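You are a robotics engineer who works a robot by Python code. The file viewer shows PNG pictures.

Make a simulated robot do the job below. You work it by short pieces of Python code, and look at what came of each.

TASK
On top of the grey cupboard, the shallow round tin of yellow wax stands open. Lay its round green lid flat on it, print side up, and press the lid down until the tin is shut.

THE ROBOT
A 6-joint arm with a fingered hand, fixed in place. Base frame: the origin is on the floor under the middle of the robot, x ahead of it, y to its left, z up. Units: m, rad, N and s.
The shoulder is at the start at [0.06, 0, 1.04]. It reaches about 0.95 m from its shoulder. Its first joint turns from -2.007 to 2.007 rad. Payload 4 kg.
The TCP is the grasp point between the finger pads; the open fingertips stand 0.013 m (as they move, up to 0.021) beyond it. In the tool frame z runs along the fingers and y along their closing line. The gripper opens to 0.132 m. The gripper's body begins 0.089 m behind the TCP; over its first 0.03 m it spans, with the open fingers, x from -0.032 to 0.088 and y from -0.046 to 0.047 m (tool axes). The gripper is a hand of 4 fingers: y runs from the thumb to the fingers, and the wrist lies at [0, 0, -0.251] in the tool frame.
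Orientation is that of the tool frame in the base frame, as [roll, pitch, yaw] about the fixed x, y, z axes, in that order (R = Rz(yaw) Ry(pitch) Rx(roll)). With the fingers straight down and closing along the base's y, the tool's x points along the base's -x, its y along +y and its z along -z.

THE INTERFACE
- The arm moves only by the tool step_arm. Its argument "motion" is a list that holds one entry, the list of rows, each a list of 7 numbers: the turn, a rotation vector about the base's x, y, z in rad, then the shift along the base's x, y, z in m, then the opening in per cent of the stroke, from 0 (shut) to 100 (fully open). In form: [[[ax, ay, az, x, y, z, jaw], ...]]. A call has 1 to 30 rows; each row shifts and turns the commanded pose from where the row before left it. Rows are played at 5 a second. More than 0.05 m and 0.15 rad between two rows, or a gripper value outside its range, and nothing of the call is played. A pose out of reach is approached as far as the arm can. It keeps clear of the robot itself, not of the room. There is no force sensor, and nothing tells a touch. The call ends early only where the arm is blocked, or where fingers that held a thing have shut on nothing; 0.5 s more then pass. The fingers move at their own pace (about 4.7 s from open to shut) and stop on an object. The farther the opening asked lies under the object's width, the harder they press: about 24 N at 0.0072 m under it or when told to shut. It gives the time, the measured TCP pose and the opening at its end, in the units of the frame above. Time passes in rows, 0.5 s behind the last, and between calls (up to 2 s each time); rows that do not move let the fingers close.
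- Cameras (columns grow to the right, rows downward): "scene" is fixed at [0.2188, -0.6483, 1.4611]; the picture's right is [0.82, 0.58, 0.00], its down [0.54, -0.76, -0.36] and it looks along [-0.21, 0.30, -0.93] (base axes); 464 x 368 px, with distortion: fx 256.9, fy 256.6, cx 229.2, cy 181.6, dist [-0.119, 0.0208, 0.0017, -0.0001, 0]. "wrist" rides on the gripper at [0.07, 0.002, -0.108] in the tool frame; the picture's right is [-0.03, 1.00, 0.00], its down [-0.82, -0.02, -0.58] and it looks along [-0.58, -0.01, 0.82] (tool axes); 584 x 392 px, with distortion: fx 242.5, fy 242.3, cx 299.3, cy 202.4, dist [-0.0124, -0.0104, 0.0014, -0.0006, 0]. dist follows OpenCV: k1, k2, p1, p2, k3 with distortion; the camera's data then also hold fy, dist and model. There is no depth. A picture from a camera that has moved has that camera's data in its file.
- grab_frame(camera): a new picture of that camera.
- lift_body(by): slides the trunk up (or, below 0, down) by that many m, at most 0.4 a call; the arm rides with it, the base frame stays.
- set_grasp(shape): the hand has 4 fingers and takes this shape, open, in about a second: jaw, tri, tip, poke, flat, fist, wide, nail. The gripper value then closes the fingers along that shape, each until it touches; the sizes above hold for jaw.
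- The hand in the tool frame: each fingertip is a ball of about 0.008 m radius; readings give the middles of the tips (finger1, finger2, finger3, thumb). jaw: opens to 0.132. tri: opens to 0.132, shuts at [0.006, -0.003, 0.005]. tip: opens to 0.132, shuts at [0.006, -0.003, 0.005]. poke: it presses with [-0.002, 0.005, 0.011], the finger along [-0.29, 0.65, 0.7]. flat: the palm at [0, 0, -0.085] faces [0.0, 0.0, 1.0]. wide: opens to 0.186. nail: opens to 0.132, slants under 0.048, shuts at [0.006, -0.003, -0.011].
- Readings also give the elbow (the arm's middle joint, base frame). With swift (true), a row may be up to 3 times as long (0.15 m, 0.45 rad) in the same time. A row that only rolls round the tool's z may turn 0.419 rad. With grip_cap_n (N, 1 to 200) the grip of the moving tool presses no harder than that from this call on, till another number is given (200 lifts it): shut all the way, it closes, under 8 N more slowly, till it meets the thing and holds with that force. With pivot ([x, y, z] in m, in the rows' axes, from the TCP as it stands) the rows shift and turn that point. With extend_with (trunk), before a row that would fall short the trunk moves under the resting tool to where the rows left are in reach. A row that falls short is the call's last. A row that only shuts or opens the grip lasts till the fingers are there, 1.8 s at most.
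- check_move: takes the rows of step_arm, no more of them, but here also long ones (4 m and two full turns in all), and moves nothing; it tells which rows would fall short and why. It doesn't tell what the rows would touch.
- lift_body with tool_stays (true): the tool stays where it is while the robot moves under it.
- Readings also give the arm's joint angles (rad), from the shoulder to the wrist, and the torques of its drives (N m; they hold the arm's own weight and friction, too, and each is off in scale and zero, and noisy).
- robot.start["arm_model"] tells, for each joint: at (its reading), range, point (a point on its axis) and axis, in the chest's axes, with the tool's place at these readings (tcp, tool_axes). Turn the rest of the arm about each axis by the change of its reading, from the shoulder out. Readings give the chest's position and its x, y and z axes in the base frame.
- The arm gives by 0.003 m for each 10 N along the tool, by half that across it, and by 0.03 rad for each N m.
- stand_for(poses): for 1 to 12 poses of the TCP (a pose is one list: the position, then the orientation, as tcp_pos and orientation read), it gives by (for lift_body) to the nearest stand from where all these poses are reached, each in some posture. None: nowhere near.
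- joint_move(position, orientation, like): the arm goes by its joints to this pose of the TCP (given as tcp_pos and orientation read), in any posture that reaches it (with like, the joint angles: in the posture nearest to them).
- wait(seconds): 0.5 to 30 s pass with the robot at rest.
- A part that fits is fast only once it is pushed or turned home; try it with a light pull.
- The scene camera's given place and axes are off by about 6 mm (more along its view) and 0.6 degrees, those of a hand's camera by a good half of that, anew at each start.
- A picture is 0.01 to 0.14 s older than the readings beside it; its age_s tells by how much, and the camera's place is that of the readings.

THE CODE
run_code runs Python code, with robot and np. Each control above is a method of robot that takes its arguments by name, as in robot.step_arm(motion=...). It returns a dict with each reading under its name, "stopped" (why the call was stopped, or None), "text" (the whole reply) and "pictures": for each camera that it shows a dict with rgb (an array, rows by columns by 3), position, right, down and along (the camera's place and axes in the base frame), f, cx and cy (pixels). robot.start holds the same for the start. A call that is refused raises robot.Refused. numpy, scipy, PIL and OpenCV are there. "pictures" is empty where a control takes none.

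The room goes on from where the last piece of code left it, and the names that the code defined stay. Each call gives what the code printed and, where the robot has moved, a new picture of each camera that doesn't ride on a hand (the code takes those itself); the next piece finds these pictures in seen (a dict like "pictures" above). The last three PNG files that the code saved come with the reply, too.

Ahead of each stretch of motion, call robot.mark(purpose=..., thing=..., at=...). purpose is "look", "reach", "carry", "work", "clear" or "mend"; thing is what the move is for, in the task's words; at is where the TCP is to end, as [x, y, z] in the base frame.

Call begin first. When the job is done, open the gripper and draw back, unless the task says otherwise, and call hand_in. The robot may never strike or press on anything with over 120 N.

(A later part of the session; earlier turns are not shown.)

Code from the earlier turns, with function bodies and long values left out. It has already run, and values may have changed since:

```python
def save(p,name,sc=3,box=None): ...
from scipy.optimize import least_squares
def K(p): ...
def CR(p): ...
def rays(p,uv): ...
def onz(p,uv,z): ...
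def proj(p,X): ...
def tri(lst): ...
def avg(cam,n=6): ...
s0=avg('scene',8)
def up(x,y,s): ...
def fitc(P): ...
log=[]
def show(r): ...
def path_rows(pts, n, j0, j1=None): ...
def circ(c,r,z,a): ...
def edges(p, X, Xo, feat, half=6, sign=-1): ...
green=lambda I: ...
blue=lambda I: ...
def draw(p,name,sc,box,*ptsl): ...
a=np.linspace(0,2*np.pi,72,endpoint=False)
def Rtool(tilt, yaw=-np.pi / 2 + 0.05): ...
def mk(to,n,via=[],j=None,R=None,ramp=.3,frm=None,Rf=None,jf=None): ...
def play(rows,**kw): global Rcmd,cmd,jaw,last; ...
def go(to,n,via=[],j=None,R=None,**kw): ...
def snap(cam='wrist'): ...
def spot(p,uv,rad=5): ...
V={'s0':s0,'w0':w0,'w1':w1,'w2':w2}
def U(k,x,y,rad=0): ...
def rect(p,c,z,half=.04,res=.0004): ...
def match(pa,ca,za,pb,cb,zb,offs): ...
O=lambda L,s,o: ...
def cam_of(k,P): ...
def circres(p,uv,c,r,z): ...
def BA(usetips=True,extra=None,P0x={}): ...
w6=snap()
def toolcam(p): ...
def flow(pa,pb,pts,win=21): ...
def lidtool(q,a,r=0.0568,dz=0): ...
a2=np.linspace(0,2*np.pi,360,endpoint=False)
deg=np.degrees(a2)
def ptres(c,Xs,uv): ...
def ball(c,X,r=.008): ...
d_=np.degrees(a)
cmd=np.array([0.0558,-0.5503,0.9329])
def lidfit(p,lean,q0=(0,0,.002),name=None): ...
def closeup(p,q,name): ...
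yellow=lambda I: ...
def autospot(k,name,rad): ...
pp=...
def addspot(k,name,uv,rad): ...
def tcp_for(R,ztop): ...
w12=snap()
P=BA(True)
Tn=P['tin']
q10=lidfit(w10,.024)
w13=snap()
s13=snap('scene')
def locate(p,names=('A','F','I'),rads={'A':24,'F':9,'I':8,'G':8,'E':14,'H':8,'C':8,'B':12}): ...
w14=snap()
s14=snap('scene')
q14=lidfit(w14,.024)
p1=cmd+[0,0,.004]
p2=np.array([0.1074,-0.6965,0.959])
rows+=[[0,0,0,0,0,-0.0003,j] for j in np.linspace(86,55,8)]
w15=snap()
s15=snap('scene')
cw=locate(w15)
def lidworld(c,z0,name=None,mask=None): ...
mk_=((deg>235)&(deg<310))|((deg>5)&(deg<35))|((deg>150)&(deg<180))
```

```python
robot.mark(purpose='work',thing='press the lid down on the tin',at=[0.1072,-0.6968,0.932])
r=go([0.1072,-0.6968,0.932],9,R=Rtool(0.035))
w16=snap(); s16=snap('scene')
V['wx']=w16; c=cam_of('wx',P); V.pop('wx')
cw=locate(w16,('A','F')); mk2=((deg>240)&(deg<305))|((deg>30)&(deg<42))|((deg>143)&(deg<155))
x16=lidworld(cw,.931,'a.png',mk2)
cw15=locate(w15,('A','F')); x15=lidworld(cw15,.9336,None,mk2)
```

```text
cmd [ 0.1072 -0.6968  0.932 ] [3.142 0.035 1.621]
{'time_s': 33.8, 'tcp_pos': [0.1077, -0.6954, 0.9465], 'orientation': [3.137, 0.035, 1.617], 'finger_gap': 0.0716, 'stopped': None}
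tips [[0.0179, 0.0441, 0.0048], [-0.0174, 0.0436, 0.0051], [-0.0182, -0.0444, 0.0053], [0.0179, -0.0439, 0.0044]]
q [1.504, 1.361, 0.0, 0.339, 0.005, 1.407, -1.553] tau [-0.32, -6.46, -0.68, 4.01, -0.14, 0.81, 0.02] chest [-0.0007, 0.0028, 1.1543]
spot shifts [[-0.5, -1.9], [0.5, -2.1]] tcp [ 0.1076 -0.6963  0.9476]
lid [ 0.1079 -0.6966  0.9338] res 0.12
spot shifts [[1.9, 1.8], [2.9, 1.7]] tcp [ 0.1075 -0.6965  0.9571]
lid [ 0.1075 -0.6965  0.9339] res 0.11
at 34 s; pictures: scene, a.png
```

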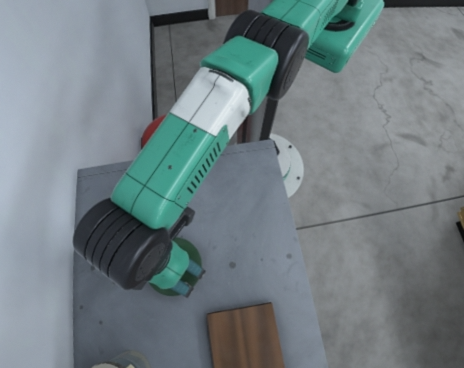

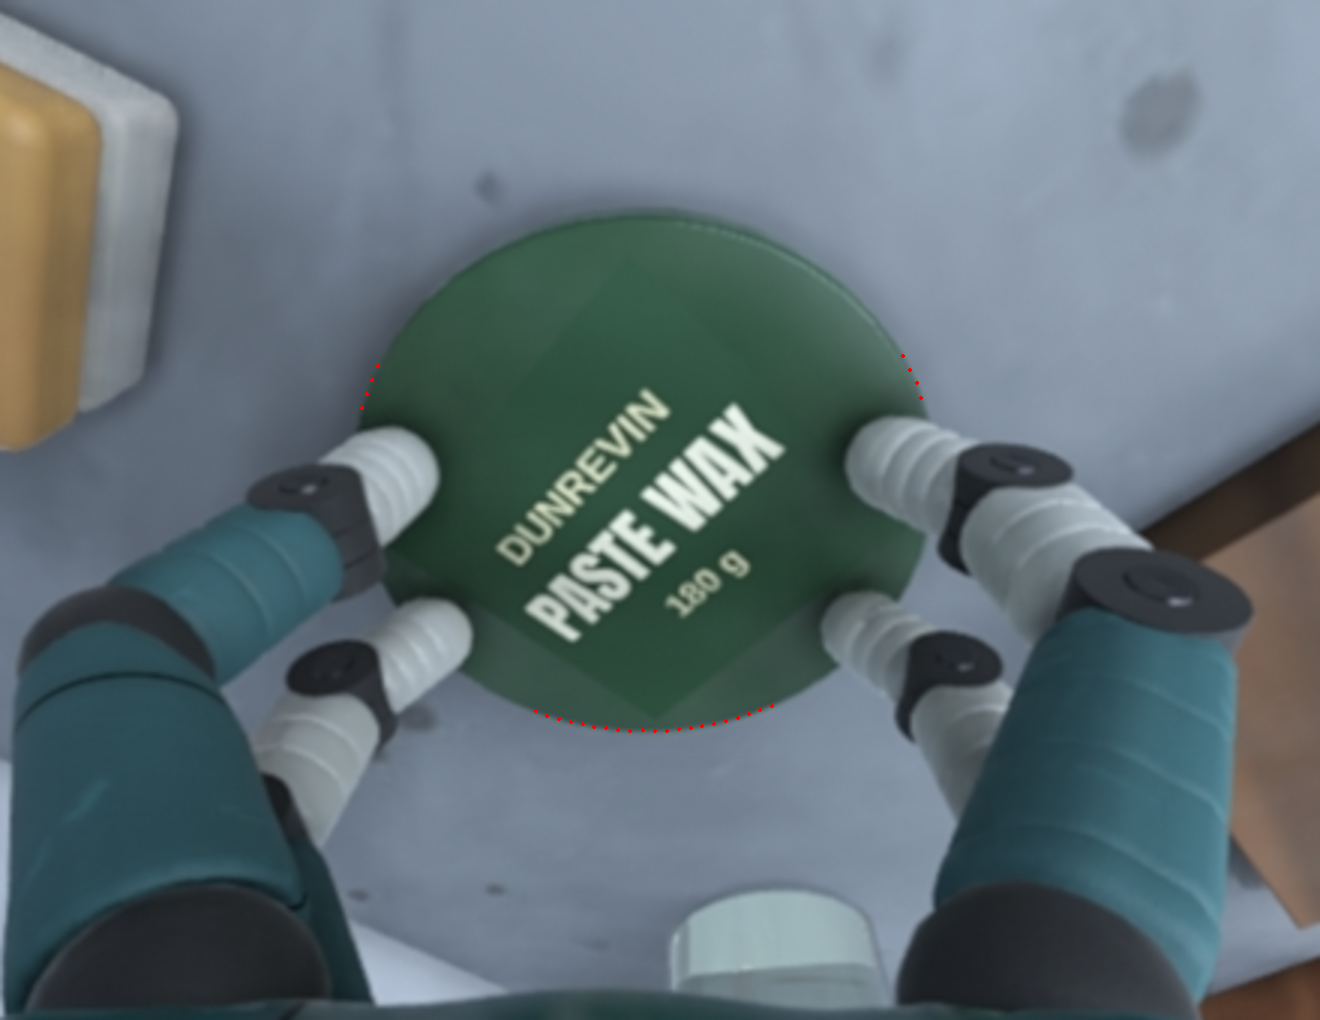

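```python
robot.mark(purpose='work',thing='press the lid down on the tin',at=[0.1072,-0.6968,0.9235])
r=go([0.1072,-0.6968,0.9235],4,R=Rtool(0.033))
w17=snap(); s17=snap('scene')
cw=locate(w17,('A','F')); x17=lidworld(cw,.932,'a.png',mk2)
pq=[(242,62),(466,38),(137,38),(126,122),(245,296),(201,298),(335,145),(262,205)]
print(flow(w16,w17,pq,31).round(1).tolist())
```

```text
cmd [ 0.1072 -0.6968  0.9235] [3.142 0.033 1.621]
{'time_s': 35.0, 'tcp_pos': [0.1077, -0.6952, 0.9467], 'orientation': [3.131, 0.038, 1.62], 'finger_gap': 0.0716, 'stopped': None}
tips [[0.0179, 0.0441, 0.0048], [-0.0174, 0.0436, 0.0051], [-0.0182, -0.0444, 0.0053], [0.0179, -0.0439, 0.0044]]
q [1.506, 1.353, 0.0, 0.36, 0.012, 1.393, -1.559] tau [-0.13, 2.65, -0.61, 10.37, -0.6, 1.59, 0.05] chest [-0.0008, 0.0029, 1.1553]
spot shifts [[-0.7, -2.2], [0.3, -2.0]] tcp [ 0.1077 -0.6961  0.9479]
lid [ 0.1079 -0.6964  0.9338] res 0.12
[[-0.699999988079071, -0.8999999761581421], [-1.100000023841858, 0.4000000059604645], [-1.100000023841858, -0.10000000149011612], [-1.0, 0.20000000298023224], [-0.5, -0.4000000059604645], [0.10000000149011612, 0.10000000149011612], [-0.20000000298023224, -0.30000001192092896], [-0.20000000298023224, -0.30000001192092896]]
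at 35 s; pictures: scene, a.png
```

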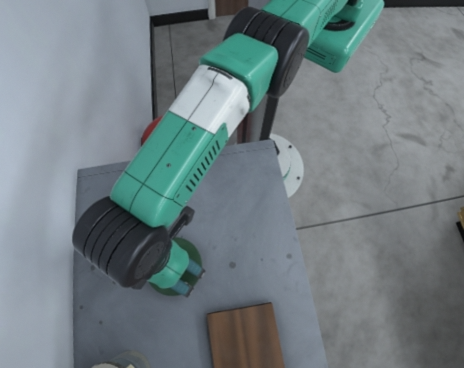

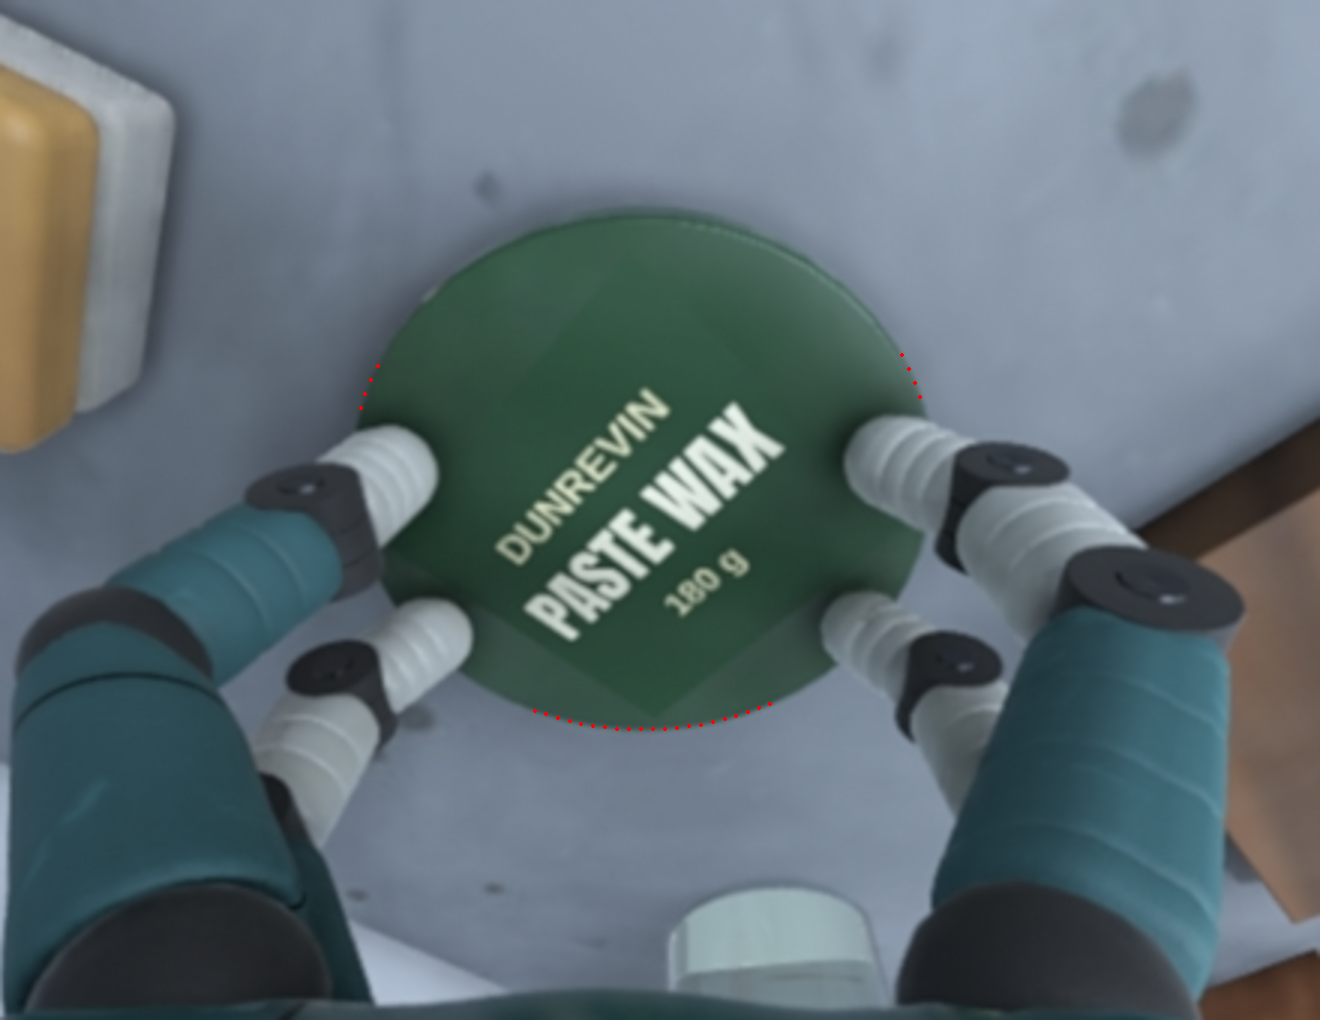

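```python
robot.mark(purpose='reach',thing='skirt of the green lid, for a light pull',at=[0.1077,-0.6963,0.9342])
p1=np.array([0.1075,-0.6965,0.9515]); p2=np.array([0.1077,-0.6963,0.9342])
rows=mk(p1,6,R=Rtool(0.036))
rows+=[[0,0,0,0,0,0,j] for j in np.linspace(59,90,9)]
rows+=mk(p2,5,frm=p1,jf=90.)
r=play(rows)
w18=snap(); cw=locate(w18,('A','F')); x18=lidworld(cw,.9338,'a.png',mk2); q18=lidfit(w18,.034)
```

```text
cmd [ 0.1077 -0.6963  0.9342] [3.142 0.036 1.621]
{'time_s': 41.4, 'tcp_pos': [0.1078, -0.6957, 0.935], 'orientation': [-3.141, 0.031, 1.619], 'finger_gap': 0.1193, 'stopped': None}
tips [[0.019, 0.0671, 0.0059], [-0.0186, 0.0676, 0.0047], [-0.0176, -0.0676, 0.0054], [0.018, -0.068, 0.0052]]
q [1.501, 1.349, 0.0, 0.405, -0.002, 1.356, -1.552] tau [-0.21, -24.44, -0.56, -7.93, 0.02, 0.11, 0.06] chest [-0.0004, 0.0002, 1.1551]
spot shifts [[0.5, 0.2], [-0.1, 0.3]] tcp [ 0.1078 -0.6956  0.9346]
lid [ 0.1075 -0.6953  0.934 ] res 0.11
lid in tool [-0.0001 -0.0004  0.0008] 0.09
at 41 s; pictures: scene, a.png
```

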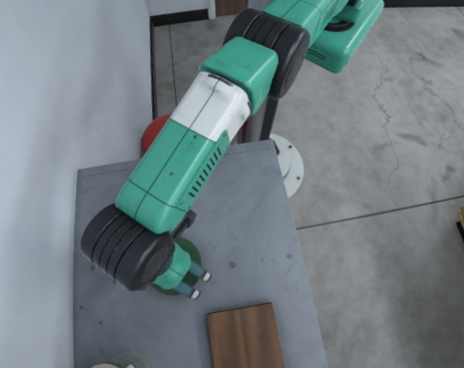

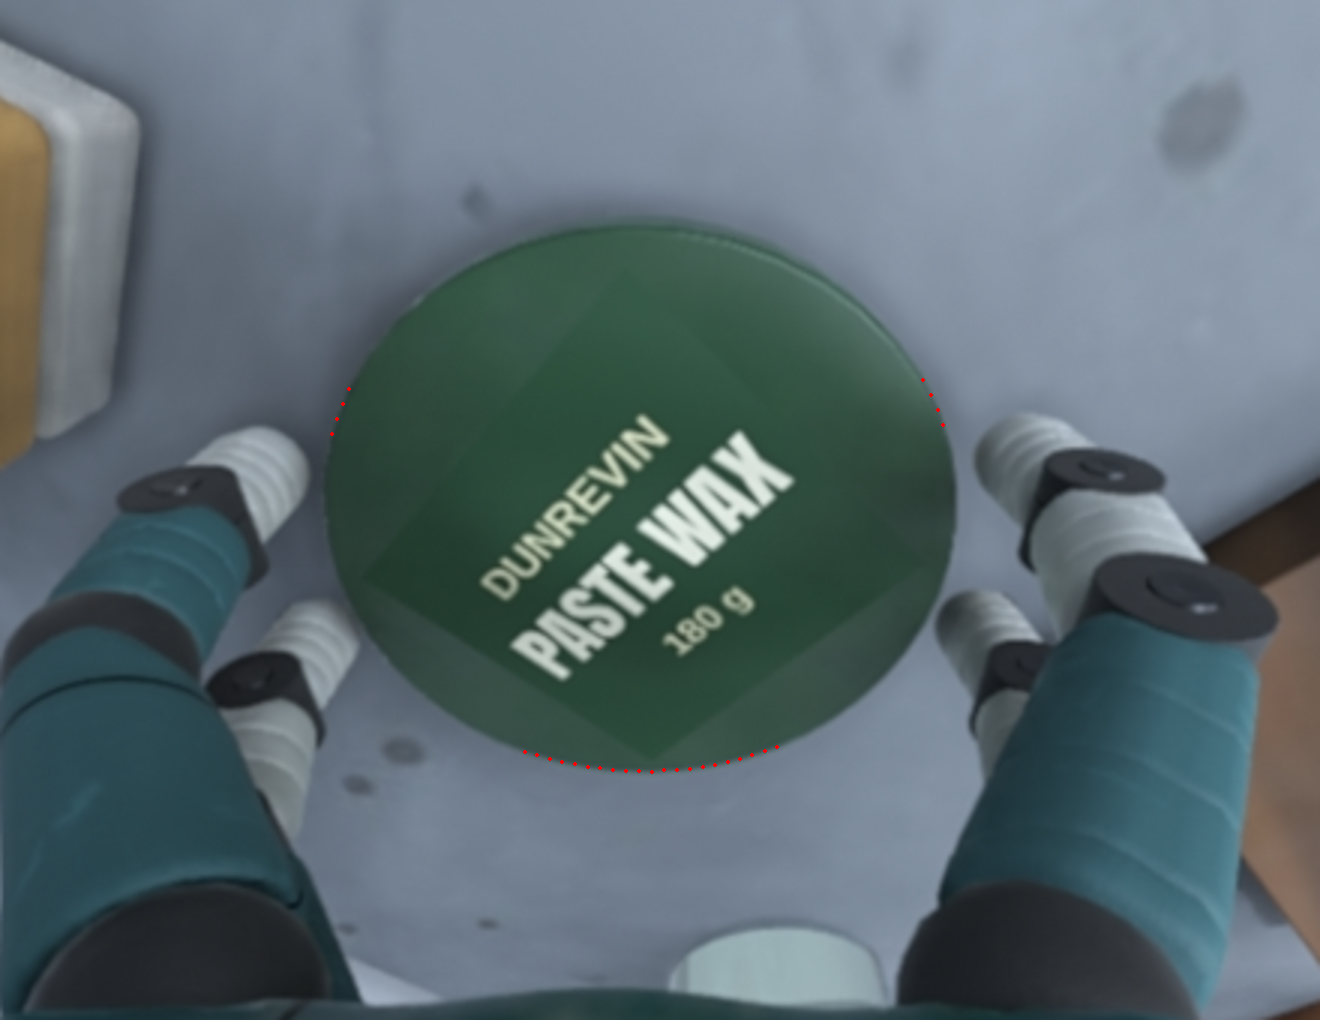

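```python
robot.mark(purpose='work',thing='light pull on the lid',at=[0.1077,-0.6958,0.9445])
r=play([[0,0,0,0,0.0005,0,72.]]+[[0,0,0,0,0,0,72.]],grip_cap_n=8)
w19=snap(); s19=snap('scene')
r=go(cmd+[0,0,.0105],5,grip_cap_n=8)
w20=snap(); s20=snap('scene')
print(flow(w19,w20,pp).round(1).tolist())
def enh(p,box=(220,52,370,100)):
    I=p['rgbf'][box[1]:box[3],box[0]:box[2]]; return np.clip((I-60)*2.6,0,255).astype(np.uint8)
save(np.vstack([enh(p) for p in (w19,w20,w12)]),'a.png',8)
for p in (w13,w19,w20,w12):
    I=p['rgbf'][60:80,286:302].mean(1); print((I[:,2]-I[:,0]).round().astype(int), I[:,1].round().astype(int))
print([robot.grab_frame(camera='wrist').get('joint torques') for i in range(3)])
```

```text
cmd [ 0.1077 -0.6958  0.9342] [3.142 0.036 1.621]
{'time_s': 42.7, 'tcp_pos': [0.1093, -0.695, 0.9349], 'orientation': [-3.141, 0.031, 1.619], 'finger_gap': 0.1103, 'stopped': None}
tips [[0.0176, 0.0611, 0.0068], [-0.0182, 0.0605, 0.0066], [-0.0177, -0.0614, 0.006], [0.0188, -0.0614, 0.0058]]
q [1.501, 1.333, 0.0, 0.442, 0.0, 1.335, -1.55] tau [0.04, -24.33, -0.56, -7.21, -0.01, 0.12, 0.04] chest [-0.0004, 0.0002, 1.1551]
cmd [ 0.1077 -0.6958  0.9447] [3.142 0.036 1.621]
{'time_s': 44.2, 'tcp_pos': [0.1086, -0.696, 0.9449], 'orientation': [-3.141, 0.031, 1.619], 'finger_gap': 0.1099, 'stopped': None}
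tips [[0.0176, 0.0611, 0.0068], [-0.0184, 0.0605, 0.0058], [-0.0177, -0.0614, 0.006], [0.0188, -0.0614, 0.0058]]
q [1.501, 1.335, 0.0, 0.407, -0.002, 1.37, -1.55] tau [-0.2, -26.23, -0.56, -8.66, 0.04, 0.1, 0.06] chest [-0.0004, -0.0, 1.1551]
[[-0.30000001192092896, -0.4000000059604645], [-0.10000000149011612, -0.30000001192092896], [-0.10000000149011612, -0.30000001192092896], [-0.10000000149011612, -0.4000000059604645], [-0.10000000149011612, -0.30000001192092896], [-0.20000000298023224, -0.4000000059604645]]
[30 30 30 30 30 29 28 28 27 26 25 24 23 22 21 19 18 17 17 17] [142 140 139 136 133 130 126 122 118 115 112 110 105  97  92  86  84  92  97  96]
[30 30 30 29 29 29 28 27 26 26 25 24 23 22 20 19 18 17 17 16] [138 136 134 131 128 125 121 118 115 113 111 106 100  98  93  86  91  97  96  93]
[29 29 29 29 29 29 28 28 27 27 26 24 23 21 20 18 17 16 16 16] [136 135 133 131 129 126 123 120 118 117 114 104  99  97  89  84  90  94  93  92]
[29 28 28 27 26 24 21 18 16 16 16 17 19 20 21 19 18 17 17 16] [128 124 121 117 114 112 107 103 103 105 108 109 106  98  95  88  85  91  94  93]
[None, None, None]
at 44 s; pictures: scene, a.png
```

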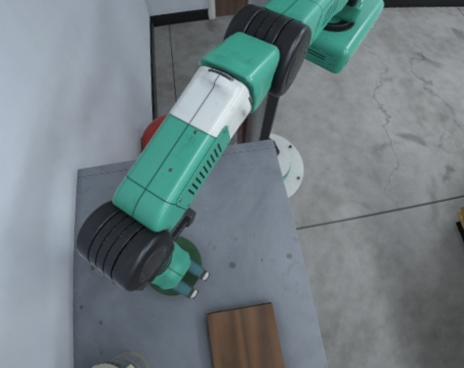

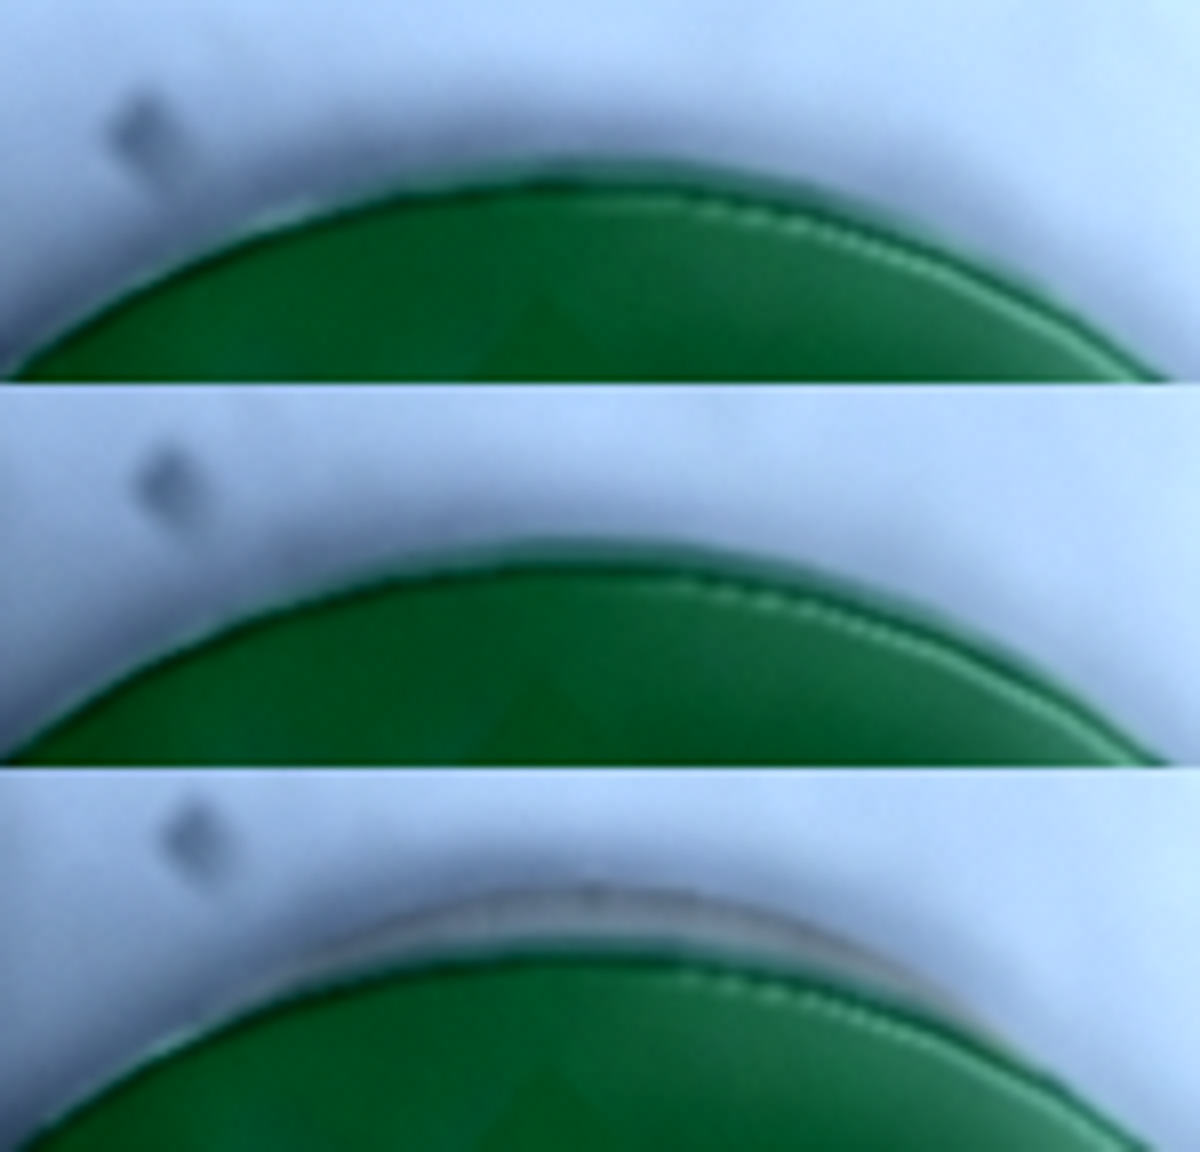

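```python
robot.mark(purpose='carry',thing='shut tin, back onto the cupboard',at=[0.1077,-0.6958,0.9335])
r=go([0.1077,-0.6958,0.9335],5,grip_cap_n=8)
end=np.array([0.125,-0.53,1.06])
robot.mark(purpose='clear',thing='shut tin',at=[float(v) for v in end])
rows=[[0,0,0,0,0,0,92.],[0,0,0,0,0,0.002,95.]]
p1=cmd+[0,0,.002]; p2=p1+[0,0.002,0.02]
rows+=[[0,0,0,0,0.0002,.005,97.],[0,0,0,0,0.0006,.007,100.],[0,0,0,0,0.0012,.008,100.]]
rows+=mk(end,12,via=[[0.108,-0.675,0.99]],frm=p2,jf=100.,R=Rtool(0.06),ramp=.25)
c_=robot.check_move(motion=[rows])['text']; print(c_)
if 'every row is in reach' in c_:
    r=play(rows,grip_cap_n=200)
    w21=snap(); s21=snap('scene'); save(w21,'a.png',2); save(w21,'c.png',8,(220,160,350,270))
    save(np.hstack([s0['rgb'][130:368,60:330],s21['rgb'][130:368,60:330]]),'b.png',3)
```

```text
cmd [ 0.1077 -0.6958  0.9335] [3.142 0.036 1.621]
{'time_s': 45.5, 'tcp_pos': [0.1075, -0.696, 0.9344], 'orientation': [-3.141, 0.031, 1.619], 'finger_gap': 0.1099, 'stopped': None}
tips [[0.0176, 0.0611, 0.0068], [-0.0184, 0.0605, 0.0058], [-0.0177, -0.0614, 0.006], [0.0188, -0.0614, 0.0058]]
q [1.501, 1.344, 0.0, 0.419, -0.002, 1.347, -1.55] tau [-0.36, -25.59, -0.57, -8.02, 0.0, -0.04, 0.1] chest [-0.0004, 0.0004, 1.1551]
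every row is in reach
fingertips at the last pose, as now bent (base frame): [[0.186, -0.51, 1.053], [0.186, -0.545, 1.056], [0.066, -0.551, 1.055], [0.064, -0.515, 1.053]]
cmd [ 0.125 -0.53   1.06 ] [-3.142  0.06   1.621]
{'time_s': 49.9, 'tcp_pos': [0.1264, -0.529, 1.0596], 'orientation': [3.138, 0.051, 1.619], 'finger_gap': 0.1311, 'stopped': None}
tips [[0.0177, 0.0739, 0.0053], [-0.018, 0.0738, 0.0054], [-0.0179, -0.074, 0.0052], [0.019, -0.0743, 0.0054]]
q [1.447, 0.609, 0.0, 1.574, 0.0, 0.906, -1.496] tau [-0.33, -17.36, -0.63, -7.33, 0.09, 0.12, 0.06] chest [-0.0004, 0.0002, 1.1551]
at 50 s; pictures: scene, a.png, c.png, b.png
```

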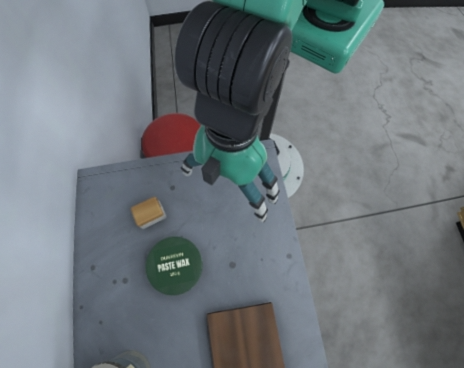

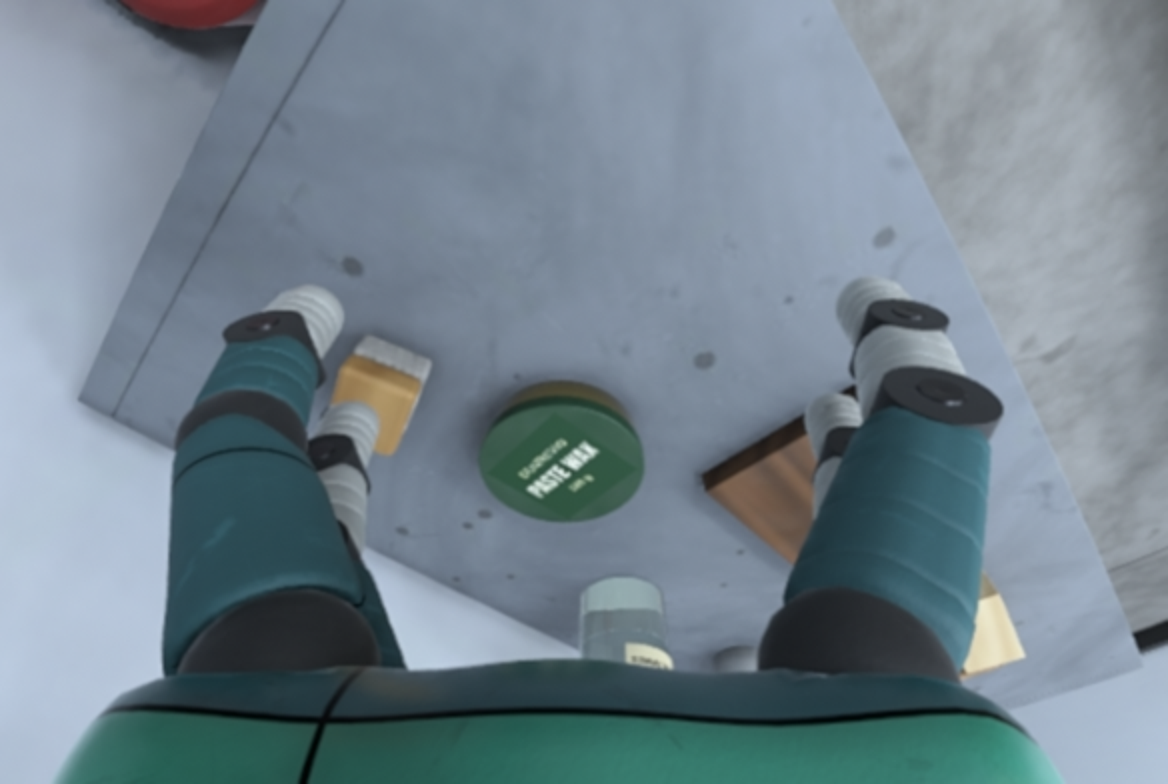

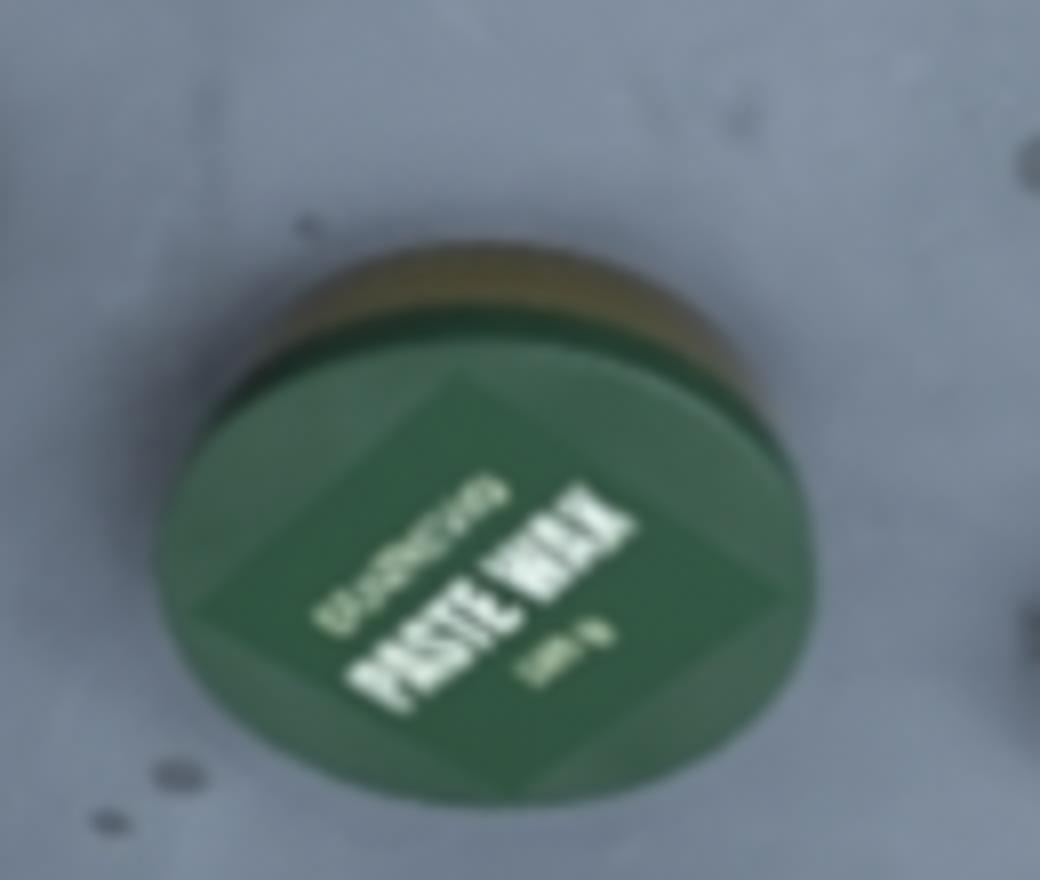

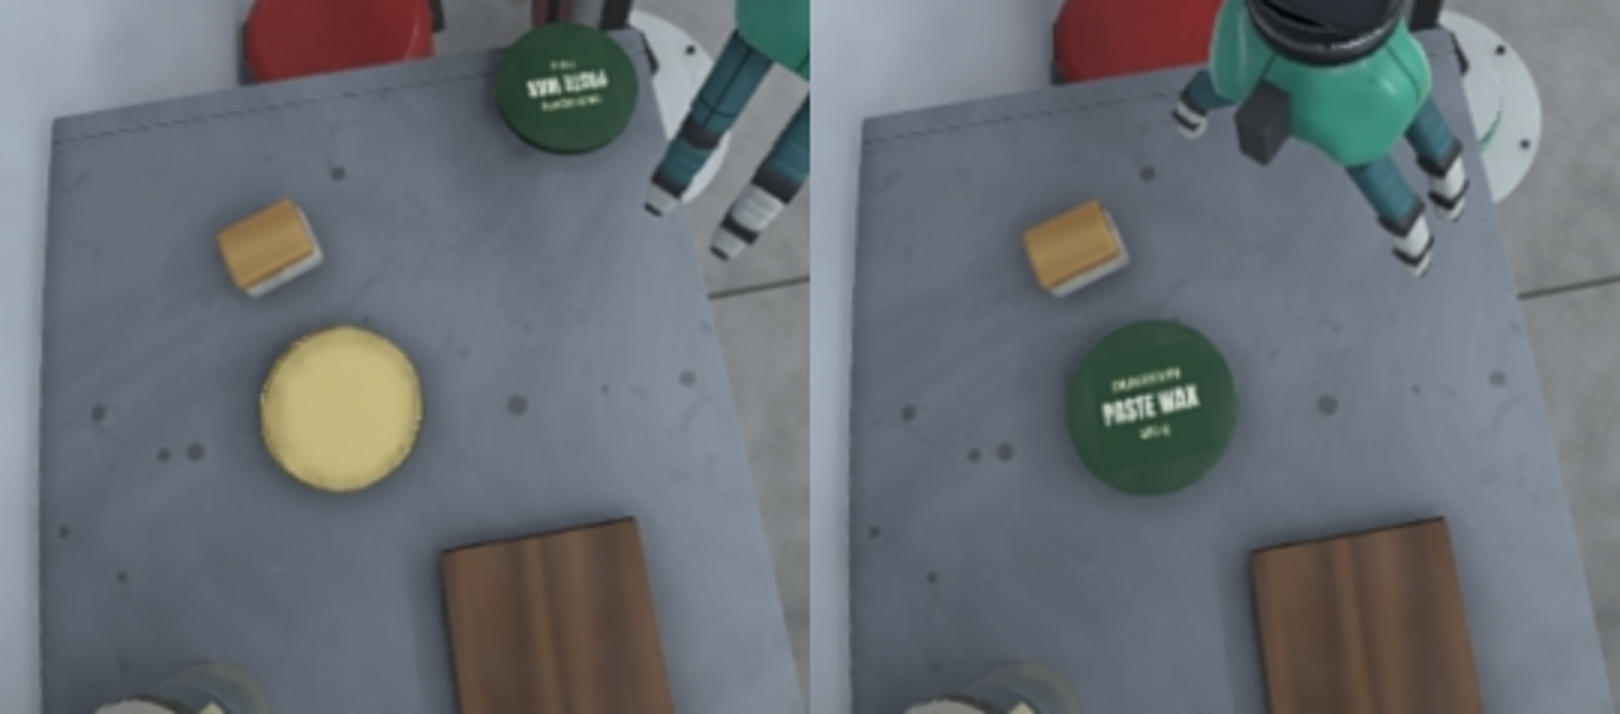

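```python
cw=locate(w21,('A','E','G','B'),{'A':10,'E':10,'G':5,'B':10})
x21=lidworld(cw,.9338,None,(deg>185)&(deg<358))
cs_=cam_of('s0',P); cs_['rgbf']=s21['rgbf']; cs_['rgb']=s21['rgb']
es,st=edges(cs_,circ(x21[:2],.0568,x21[2],a),circ(x21[:2],.058,x21[2],a),green,3); print(fitc(onz(cs_,es,x21[2])),P['tin'])
draw(cw,'a.png',9,(228,175,335,270),proj(cw,circ(x21[:2],.0568,x21[2],a)),proj(cw,circ(x21[:2],.0539,P['zt'][0],a[4:32])),proj(cw,circ(x21[:2],.0568,x21[2]-.011,a[4:32])))
```

```text
spot shifts [[0.5, -1.1], [0.7, -1.1], [0.4, -1.0], [0.9, -1.3]] tcp [ 0.1258 -0.53    1.0602]
lid [ 0.1073 -0.6942  0.9339] res 0.11
(array([ 0.10781255, -0.6949317 ]), np.float64(0.05674552979591629), np.float64(0.00024332048265865167)) [ 0.10732407 -0.69668585  0.92897475  0.05385592]
at 50 s; pictures: a.png
```

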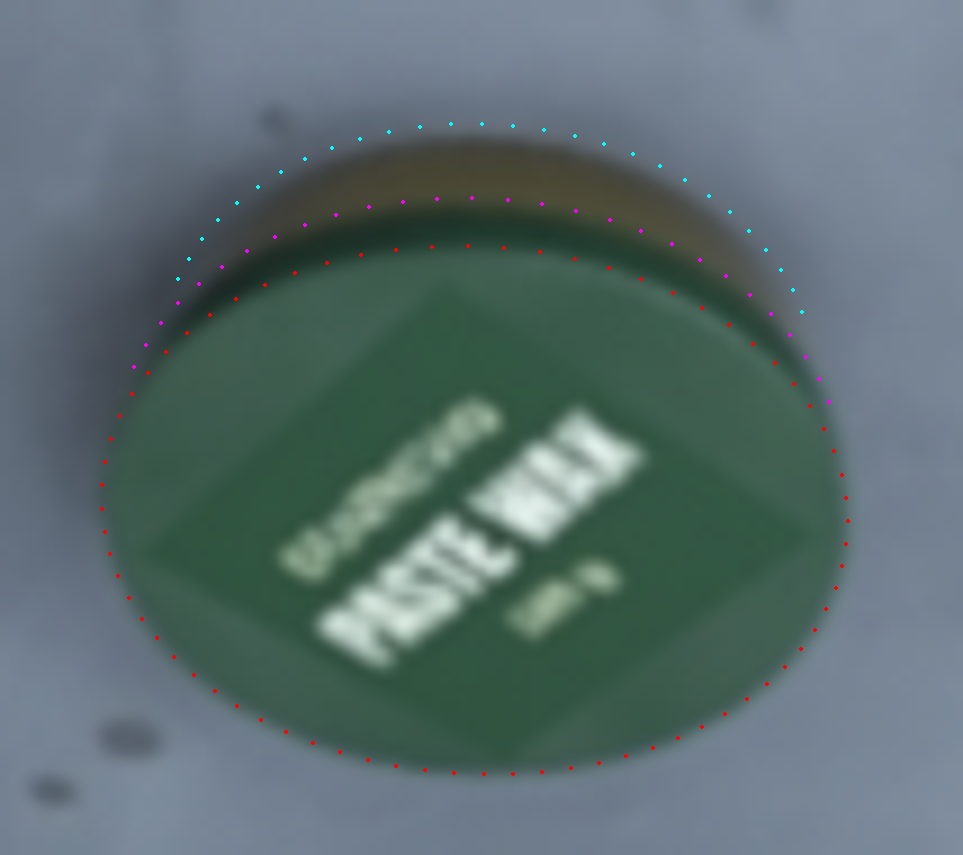

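```python
zt=P['zt'][0]; af=np.radians(np.arange(45,136,3.))
cams={k:cam_of(k,P) for k in('w2','w6','w7','w8')}; cams['w21']=locate(w21,('A','E','G','B','F','I'),{'A':10,'E':10,'G':5,'B':10,'F':3,'I':4})
for k,c in cams.items():
    e,st=edges(c,circ(Tn[:2],.0535,zt,af),circ(Tn[:2],.055,zt,af),yellow,3)
    X=onz(c,e,zt); s=least_squares(lambda x:np.linalg.norm(X[:,:2]-x,axis=1)-.0539,Tn[:2]).x
    uF=spot(c,proj(c,np.r_[P['pF'],zt])[0],3); XF=onz(c,[uF],zt)[0]
    d=rays(c,e[15:16])[0]
    print(k,'foot centre',s.round(4),'spotF',XF[:2].round(4),'rel',(s-XF[:2]).round(4),'view deg',np.degrees(np.arccos(-d[2])).round())
ims=[]
for p in (w12,w13,w15,w16,w17,w18,w19,w20):
    c=locate(p,('A','F')); u=proj(c,circ(Tn[:2],.0539,zt,a2)); I=p['rgbf'][60:80,286:302].mean(1)
    x=lidworld(c,c['t'][2]-.002 if p in () else (0.9338 if any(p is o for o in (w15,w16,w17)) else c['t'][2]-.002),None,mk2)
    print('   foot row if unmoved',u[:,1].min().round(1),'skirt row',proj(c,circ(x[:2],.0568,x[2]-.0105,a2))[:,1].min().round(1),(I[:,2]-I[:,0]).round(1))
# gravity fit of free readings
rs=[robot.start]+[l[1] for l in log]
for r_ in rs:
    q=r_['joint angles']; t=r_['joint torques']; print(r_['time_s'],r_['tcp_pos'],t[1],t[3])
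```

```text
spot shifts [[0.5, -1.1], [0.7, -1.1], [0.4, -1.0], [0.9, -1.3], [0.2, -1.3], [0.1, -0.8]] tcp [ 0.1259 -0.5301  1.0601]
w2 foot centre [ 0.1067 -0.6991] spotF [ 0.0764 -0.6396] rel [ 0.0302 -0.0595] view deg 61.0
w6 foot centre [ 0.1073 -0.6992] spotF [ 0.0771 -0.6406] rel [ 0.0303 -0.0586] view deg 54.0
w7 foot centre [ 0.1075 -0.699 ] spotF [ 0.0766 -0.6403] rel [ 0.0309 -0.0587] view deg 46.0
w8 foot centre [ 0.1076 -0.6977] spotF [ 0.076  -0.6389] rel [ 0.0316 -0.0588] view deg 51.0
w21 foot centre [ 0.1076 -0.6975] spotF [ 0.0764 -0.6404] rel [ 0.0312 -0.0571] view deg 35.0
spot shifts [[0.5, 0.2], [-0.1, 0.7]] tcp [ 0.1078 -0.6964  0.9526]
lid [ 0.1076 -0.6972  0.9506] res 0.15
   foot row if unmoved 66.4 skirt row 73.5 [28.9 28.3 27.6 26.7 25.6 23.7 21.  17.9 16.1 15.7 16.3 17.3 18.8 20.2 20.6 19.4 17.9 17.  16.5 16.4]
spot shifts [[0.1, 3.9], [1.2, 3.8]] tcp [ 0.1078 -0.6962  0.9376]
lid [ 0.1076 -0.697   0.9355] res 0.15
   foot row if unmoved 70.8 skirt row 73.3 [30.3 30.2 30.  29.7 29.5 29.1 28.5 27.8 27.1 26.1 25.1 23.8 22.6 21.5 20.5 19.2 17.9 17.2 17.  16.8]
spot shifts [[1.9, 1.8], [2.9, 1.7]] tcp [ 0.1075 -0.6965  0.9571]
lid [ 0.1075 -0.6965  0.9339] res 0.1
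   foot row if unmoved 65.1 skirt row 64.9 [29.2 28.4 27.5 26.8 26.3 25.4 24.2 22.3 20.  18.2 17.4 17.2 17.1 17.  16.9 16.7 16.5 16.3 16.1 16. ]
spot shifts [[-0.5, -1.9], [0.5, -2.1]] tcp [ 0.1076 -0.6963  0.9476]
lid [ 0.1079 -0.6966  0.9338] res 0.11
   foot row if unmoved 67.8 skirt row 68.3 [30.3 30.2 29.6 29.  28.3 27.8 27.1 26.2 24.9 23.2 21.3 19.5 17.7 16.6 16.7 16.6 16.5 16.4 16.5 16.5]
spot shifts [[-0.7, -2.2], [0.3, -2.0]] tcp [ 0.1077 -0.6961  0.9479]
lid [ 0.1079 -0.6964  0.9338] res 0.12
   foot row if unmoved 67.9 skirt row 68.0 [29.8 29.4 29.  28.4 27.7 27.2 26.5 25.6 24.3 22.6 21.1 19.6 18.2 17.2 16.9 16.8 16.6 16.3 16.3 16.2]
spot shifts [[0.5, 0.2], [-0.1, 0.3]] tcp [ 0.1078 -0.6956  0.9346]
lid [ 0.1075 -0.6953  0.934 ] res 0.11
   foot row if unmoved 73.1 skirt row 71.3 [30.1 29.9 29.7 29.4 29.1 28.7 28.1 27.3 26.6 26.  25.3 24.5 23.5 22.5 21.1 19.5 18.  17.1 16.7 16.5]
spot shifts [[2.4, 0.7], [2.9, 1.5]] tcp [ 0.1078 -0.6945  0.9348]
lid [ 0.1075 -0.6941  0.9341] res 0.1
   foot row if unmoved 75.3 skirt row 70.9 [30.  29.7 29.7 29.5 29.1 28.6 27.8 27.1 26.4 25.7 25.  24.2 23.1 21.8 20.3 18.8 17.6 16.9 16.5 16.3]
spot shifts [[0.6, 1.2], [0.7, 1.4]] tcp [ 0.1082 -0.6954  0.9446]
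lid [ 0.1079 -0.695   0.9437] res 0.1
   foot row if unmoved 70.5 skirt row 70.8 [29.3 29.1 29.  28.9 28.8 28.5 28.2 27.8 27.4 26.6 25.6 24.2 22.7 21.3 19.6 18.1 16.9 16.5 16.2 16. ]
0.0 [0.2276, -0.4442, 1.1191] -14.47 -7.85
1.9 [0.1245, -0.4118, 1.0619] -12.53 -7.24
5.4 [0.0935, -0.3998, 0.9839] -11.74 -6.91
7.1 [0.0896, -0.4004, 0.9337] -12.25 -5.53
8.6 [0.0917, -0.4016, 0.9139] -12.42 -5.24
9.5 [0.0917, -0.3997, 0.9146] -11.77 -4.67
12.9 [0.0966, -0.5024, 1.0003] -18.5 -5.58
15.6 [0.0555, -0.5499, 0.9331] -20.26 -5.99
17.1 [0.057, -0.5513, 0.9131] -19.16 -5.82
18.3 [0.0569, -0.5522, 0.9132] -18.28 -4.53
21.5 [0.095, -0.6002, 0.9578] -21.66 -6.84
24.8 [0.1079, -0.6966, 0.9531] -25.5 -7.58
26.4 [0.1083, -0.6979, 0.938] -25.05 -7.88
27.3 [0.1082, -0.6972, 0.9359] -21.98 -5.46
31.6 [0.109, -0.6973, 0.957] -25.04 -7.92
33.8 [0.1077, -0.6954, 0.9465] -6.46 4.01
35.0 [0.1077, -0.6952, 0.9467] 2.65 10.37
41.4 [0.1078, -0.6957, 0.935] -24.44 -7.93
42.7 [0.1093, -0.695, 0.9349] -24.33 -7.21
44.2 [0.1086, -0.696, 0.9449] -26.23 -8.66
45.5 [0.1075, -0.696, 0.9344] -25.59 -8.02
49.9 [0.1264, -0.529, 1.0596] -17.36 -7.33
at 50 s; pictures: none, as the robot has not moved
```

```python
allr={r_['time_s']:r_ for r_ in rs+[w6['r']]}
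free=[0.0,1.9,5.4,7.1,15.6,31.6,41.4,49.9]; withlid=[11.6,21.5,24.8,26.4]
def feats(t,lid):
    q=allr[t]['joint angles']; e1=1.4755-q[1]; e2=e1-(q[3]-.218); tl=np.pi-q[1]-q[3]-q[5]
    return np.cos(e1),np.cos(e2),np.sin(tl),lid
for j in (1,3):
    def row(t,l):
        c1,c2,s,l=feats(t,l); arm=(.3916*c1 if j==1 else 0)+.3025*c2+.25*s
        return ([c1] if j==1 else [])+[c2+.25*s,1,l*arm],arm
    A=np.array([row(t,0)[0] for t in free]+[row(t,1)[0] for t in withlid]); y=-np.array([allr[t]['joint torques'][j] for t in free+withlid])
    x=np.linalg.lstsq(A,y,rcond=None)[0]; res=y-A@x; rw,arm=row(44.2,1); ex=-allr[44.2]['joint torques'][j]-np.dot(rw,x)
    print('joint',j,'coef',x.round(2),'sd',np.sqrt((res**2).sum()/(len(y)-len(x))).round(2),'max',abs(res).max().round(2),'pull excess Nm',ex.round(2),'N',(ex/arm).round(2))
ok=((d_>45)&(d_<120))|((d_>255)&(d_<315))
for n,p,z in [('s13',s13,.9346),('s14',s14,.9336),('s15',s15,.9339),('s17',s17,.9338),('s19',s19,.9339),('s20',s20,.9437),('s21',s21,.9339)]:
    cs_=cam_of('s0',P); cs_['rgbf']=p['rgbf']; es,st=edges(cs_,circ(Tn[:2],.0568,z,a),circ(Tn[:2],.058,z,a),green,3); k=ok&(st>2)
    print(n,least_squares(lambda x:circres(cs_,es[k],x,.0567,z),Tn[:2],x_scale=.001,loss='soft_l1',f_scale=.2).x.round(4))
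# foot against the rim in the early views of like steepness
for k in ('w0','w1','w7','w6'):
    c=cam_of(k,P); an=np.arctan2(*(c['position'][:2]-Tn[:2])[::-1])+np.radians(np.arange(-25,26,2.))
    e,st=edges(c,circ(Tn[:2],.0525,zt,an),circ(Tn[:2],.055,zt,an),yellow,3); g=st>1
    e2_,st2=edges(c,circ(Tn[:2],.0539,Tn[2],an),circ(Tn[:2],.055,Tn[2],an),lambda I:I[...,1],3); g2=st2>1
    print(k,np.degrees(np.arccos(-rays(c,e[g])[:,2].mean())).round(),'foot r',np.median(np.linalg.norm(onz(c,e[g],zt)[:,:2]-Tn[:2],axis=1)).round(4),'rim r',np.median(np.linalg.norm(onz(c,e2_[g2],Tn[2])[:,:2]-Tn[:2],axis=1)).round(4))
def chroma(p):
    I=p['rgbf'][55:95,230:360]; v=(I[...,2]-I[...,0])/I[...,1]; return np.clip((v-.15)/.1*255,0,255).astype(np.uint8)
save(np.vstack([chroma(p) for p in (w12,w13,w19,w20)]),'a.png',7)
```

```text
joint 1 coef [18.27  5.97  0.59  0.77] sd 0.38 max 0.53 pull excess Nm 1.0 N 1.43
joint 3 coef [ 6.88  0.92 -0.08] sd 0.25 max 0.44 pull excess Nm 0.84 N 2.71
s13 [ 0.1075 -0.697 ]
s14 [ 0.1076 -0.6969]
s15 [ 0.1077 -0.6968]
s17 [ 0.1076 -0.6965]
s19 [ 0.1076 -0.6944]
s20 [ 0.1079 -0.6952]
s21 [ 0.1076 -0.695 ]
w0 32.0 foot r 0.0527 rim r 0.0537
w1 42.0 foot r 0.0528 rim r 0.0535
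w7 46.0 foot r 0.0518 rim r 0.053
w6 54.0 foot r 0.0517 rim r 0.0534
at 50 s; pictures: a.png
```

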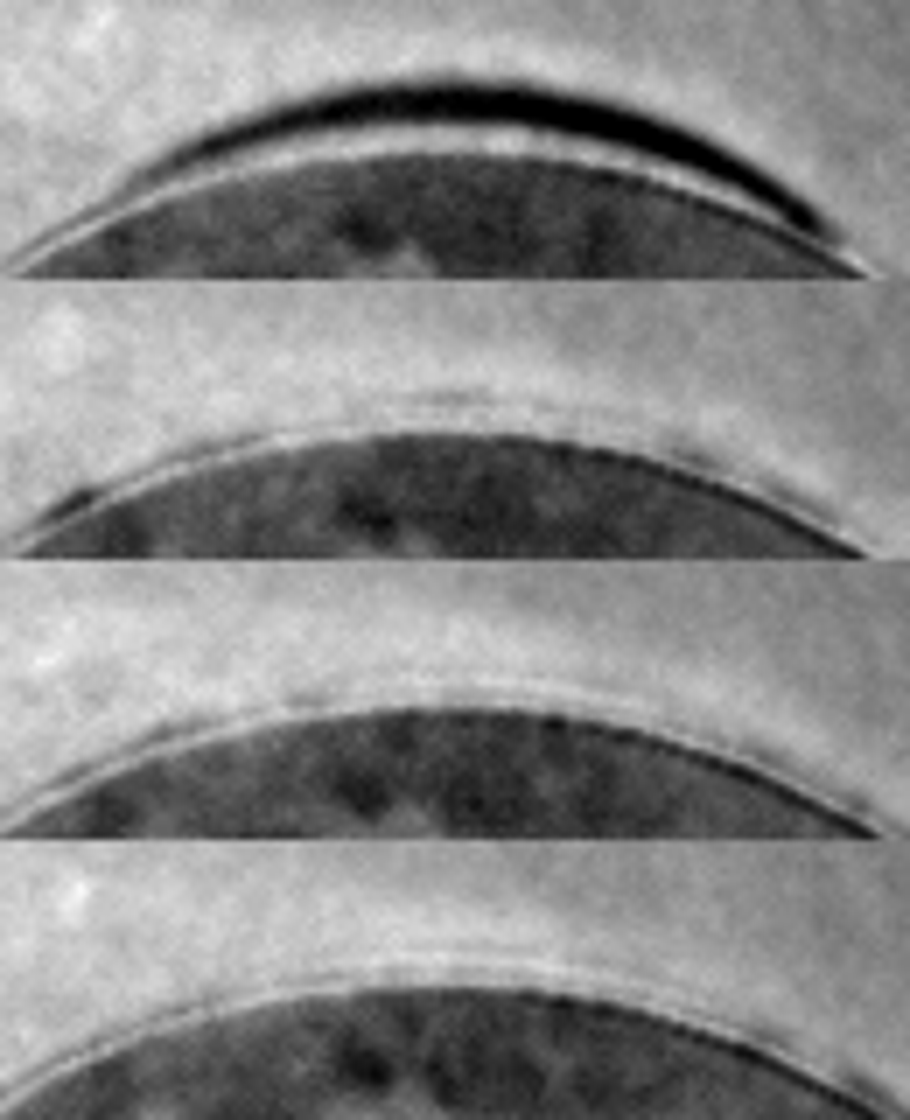

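Request:
hand_in()

```text
Handed in.
```

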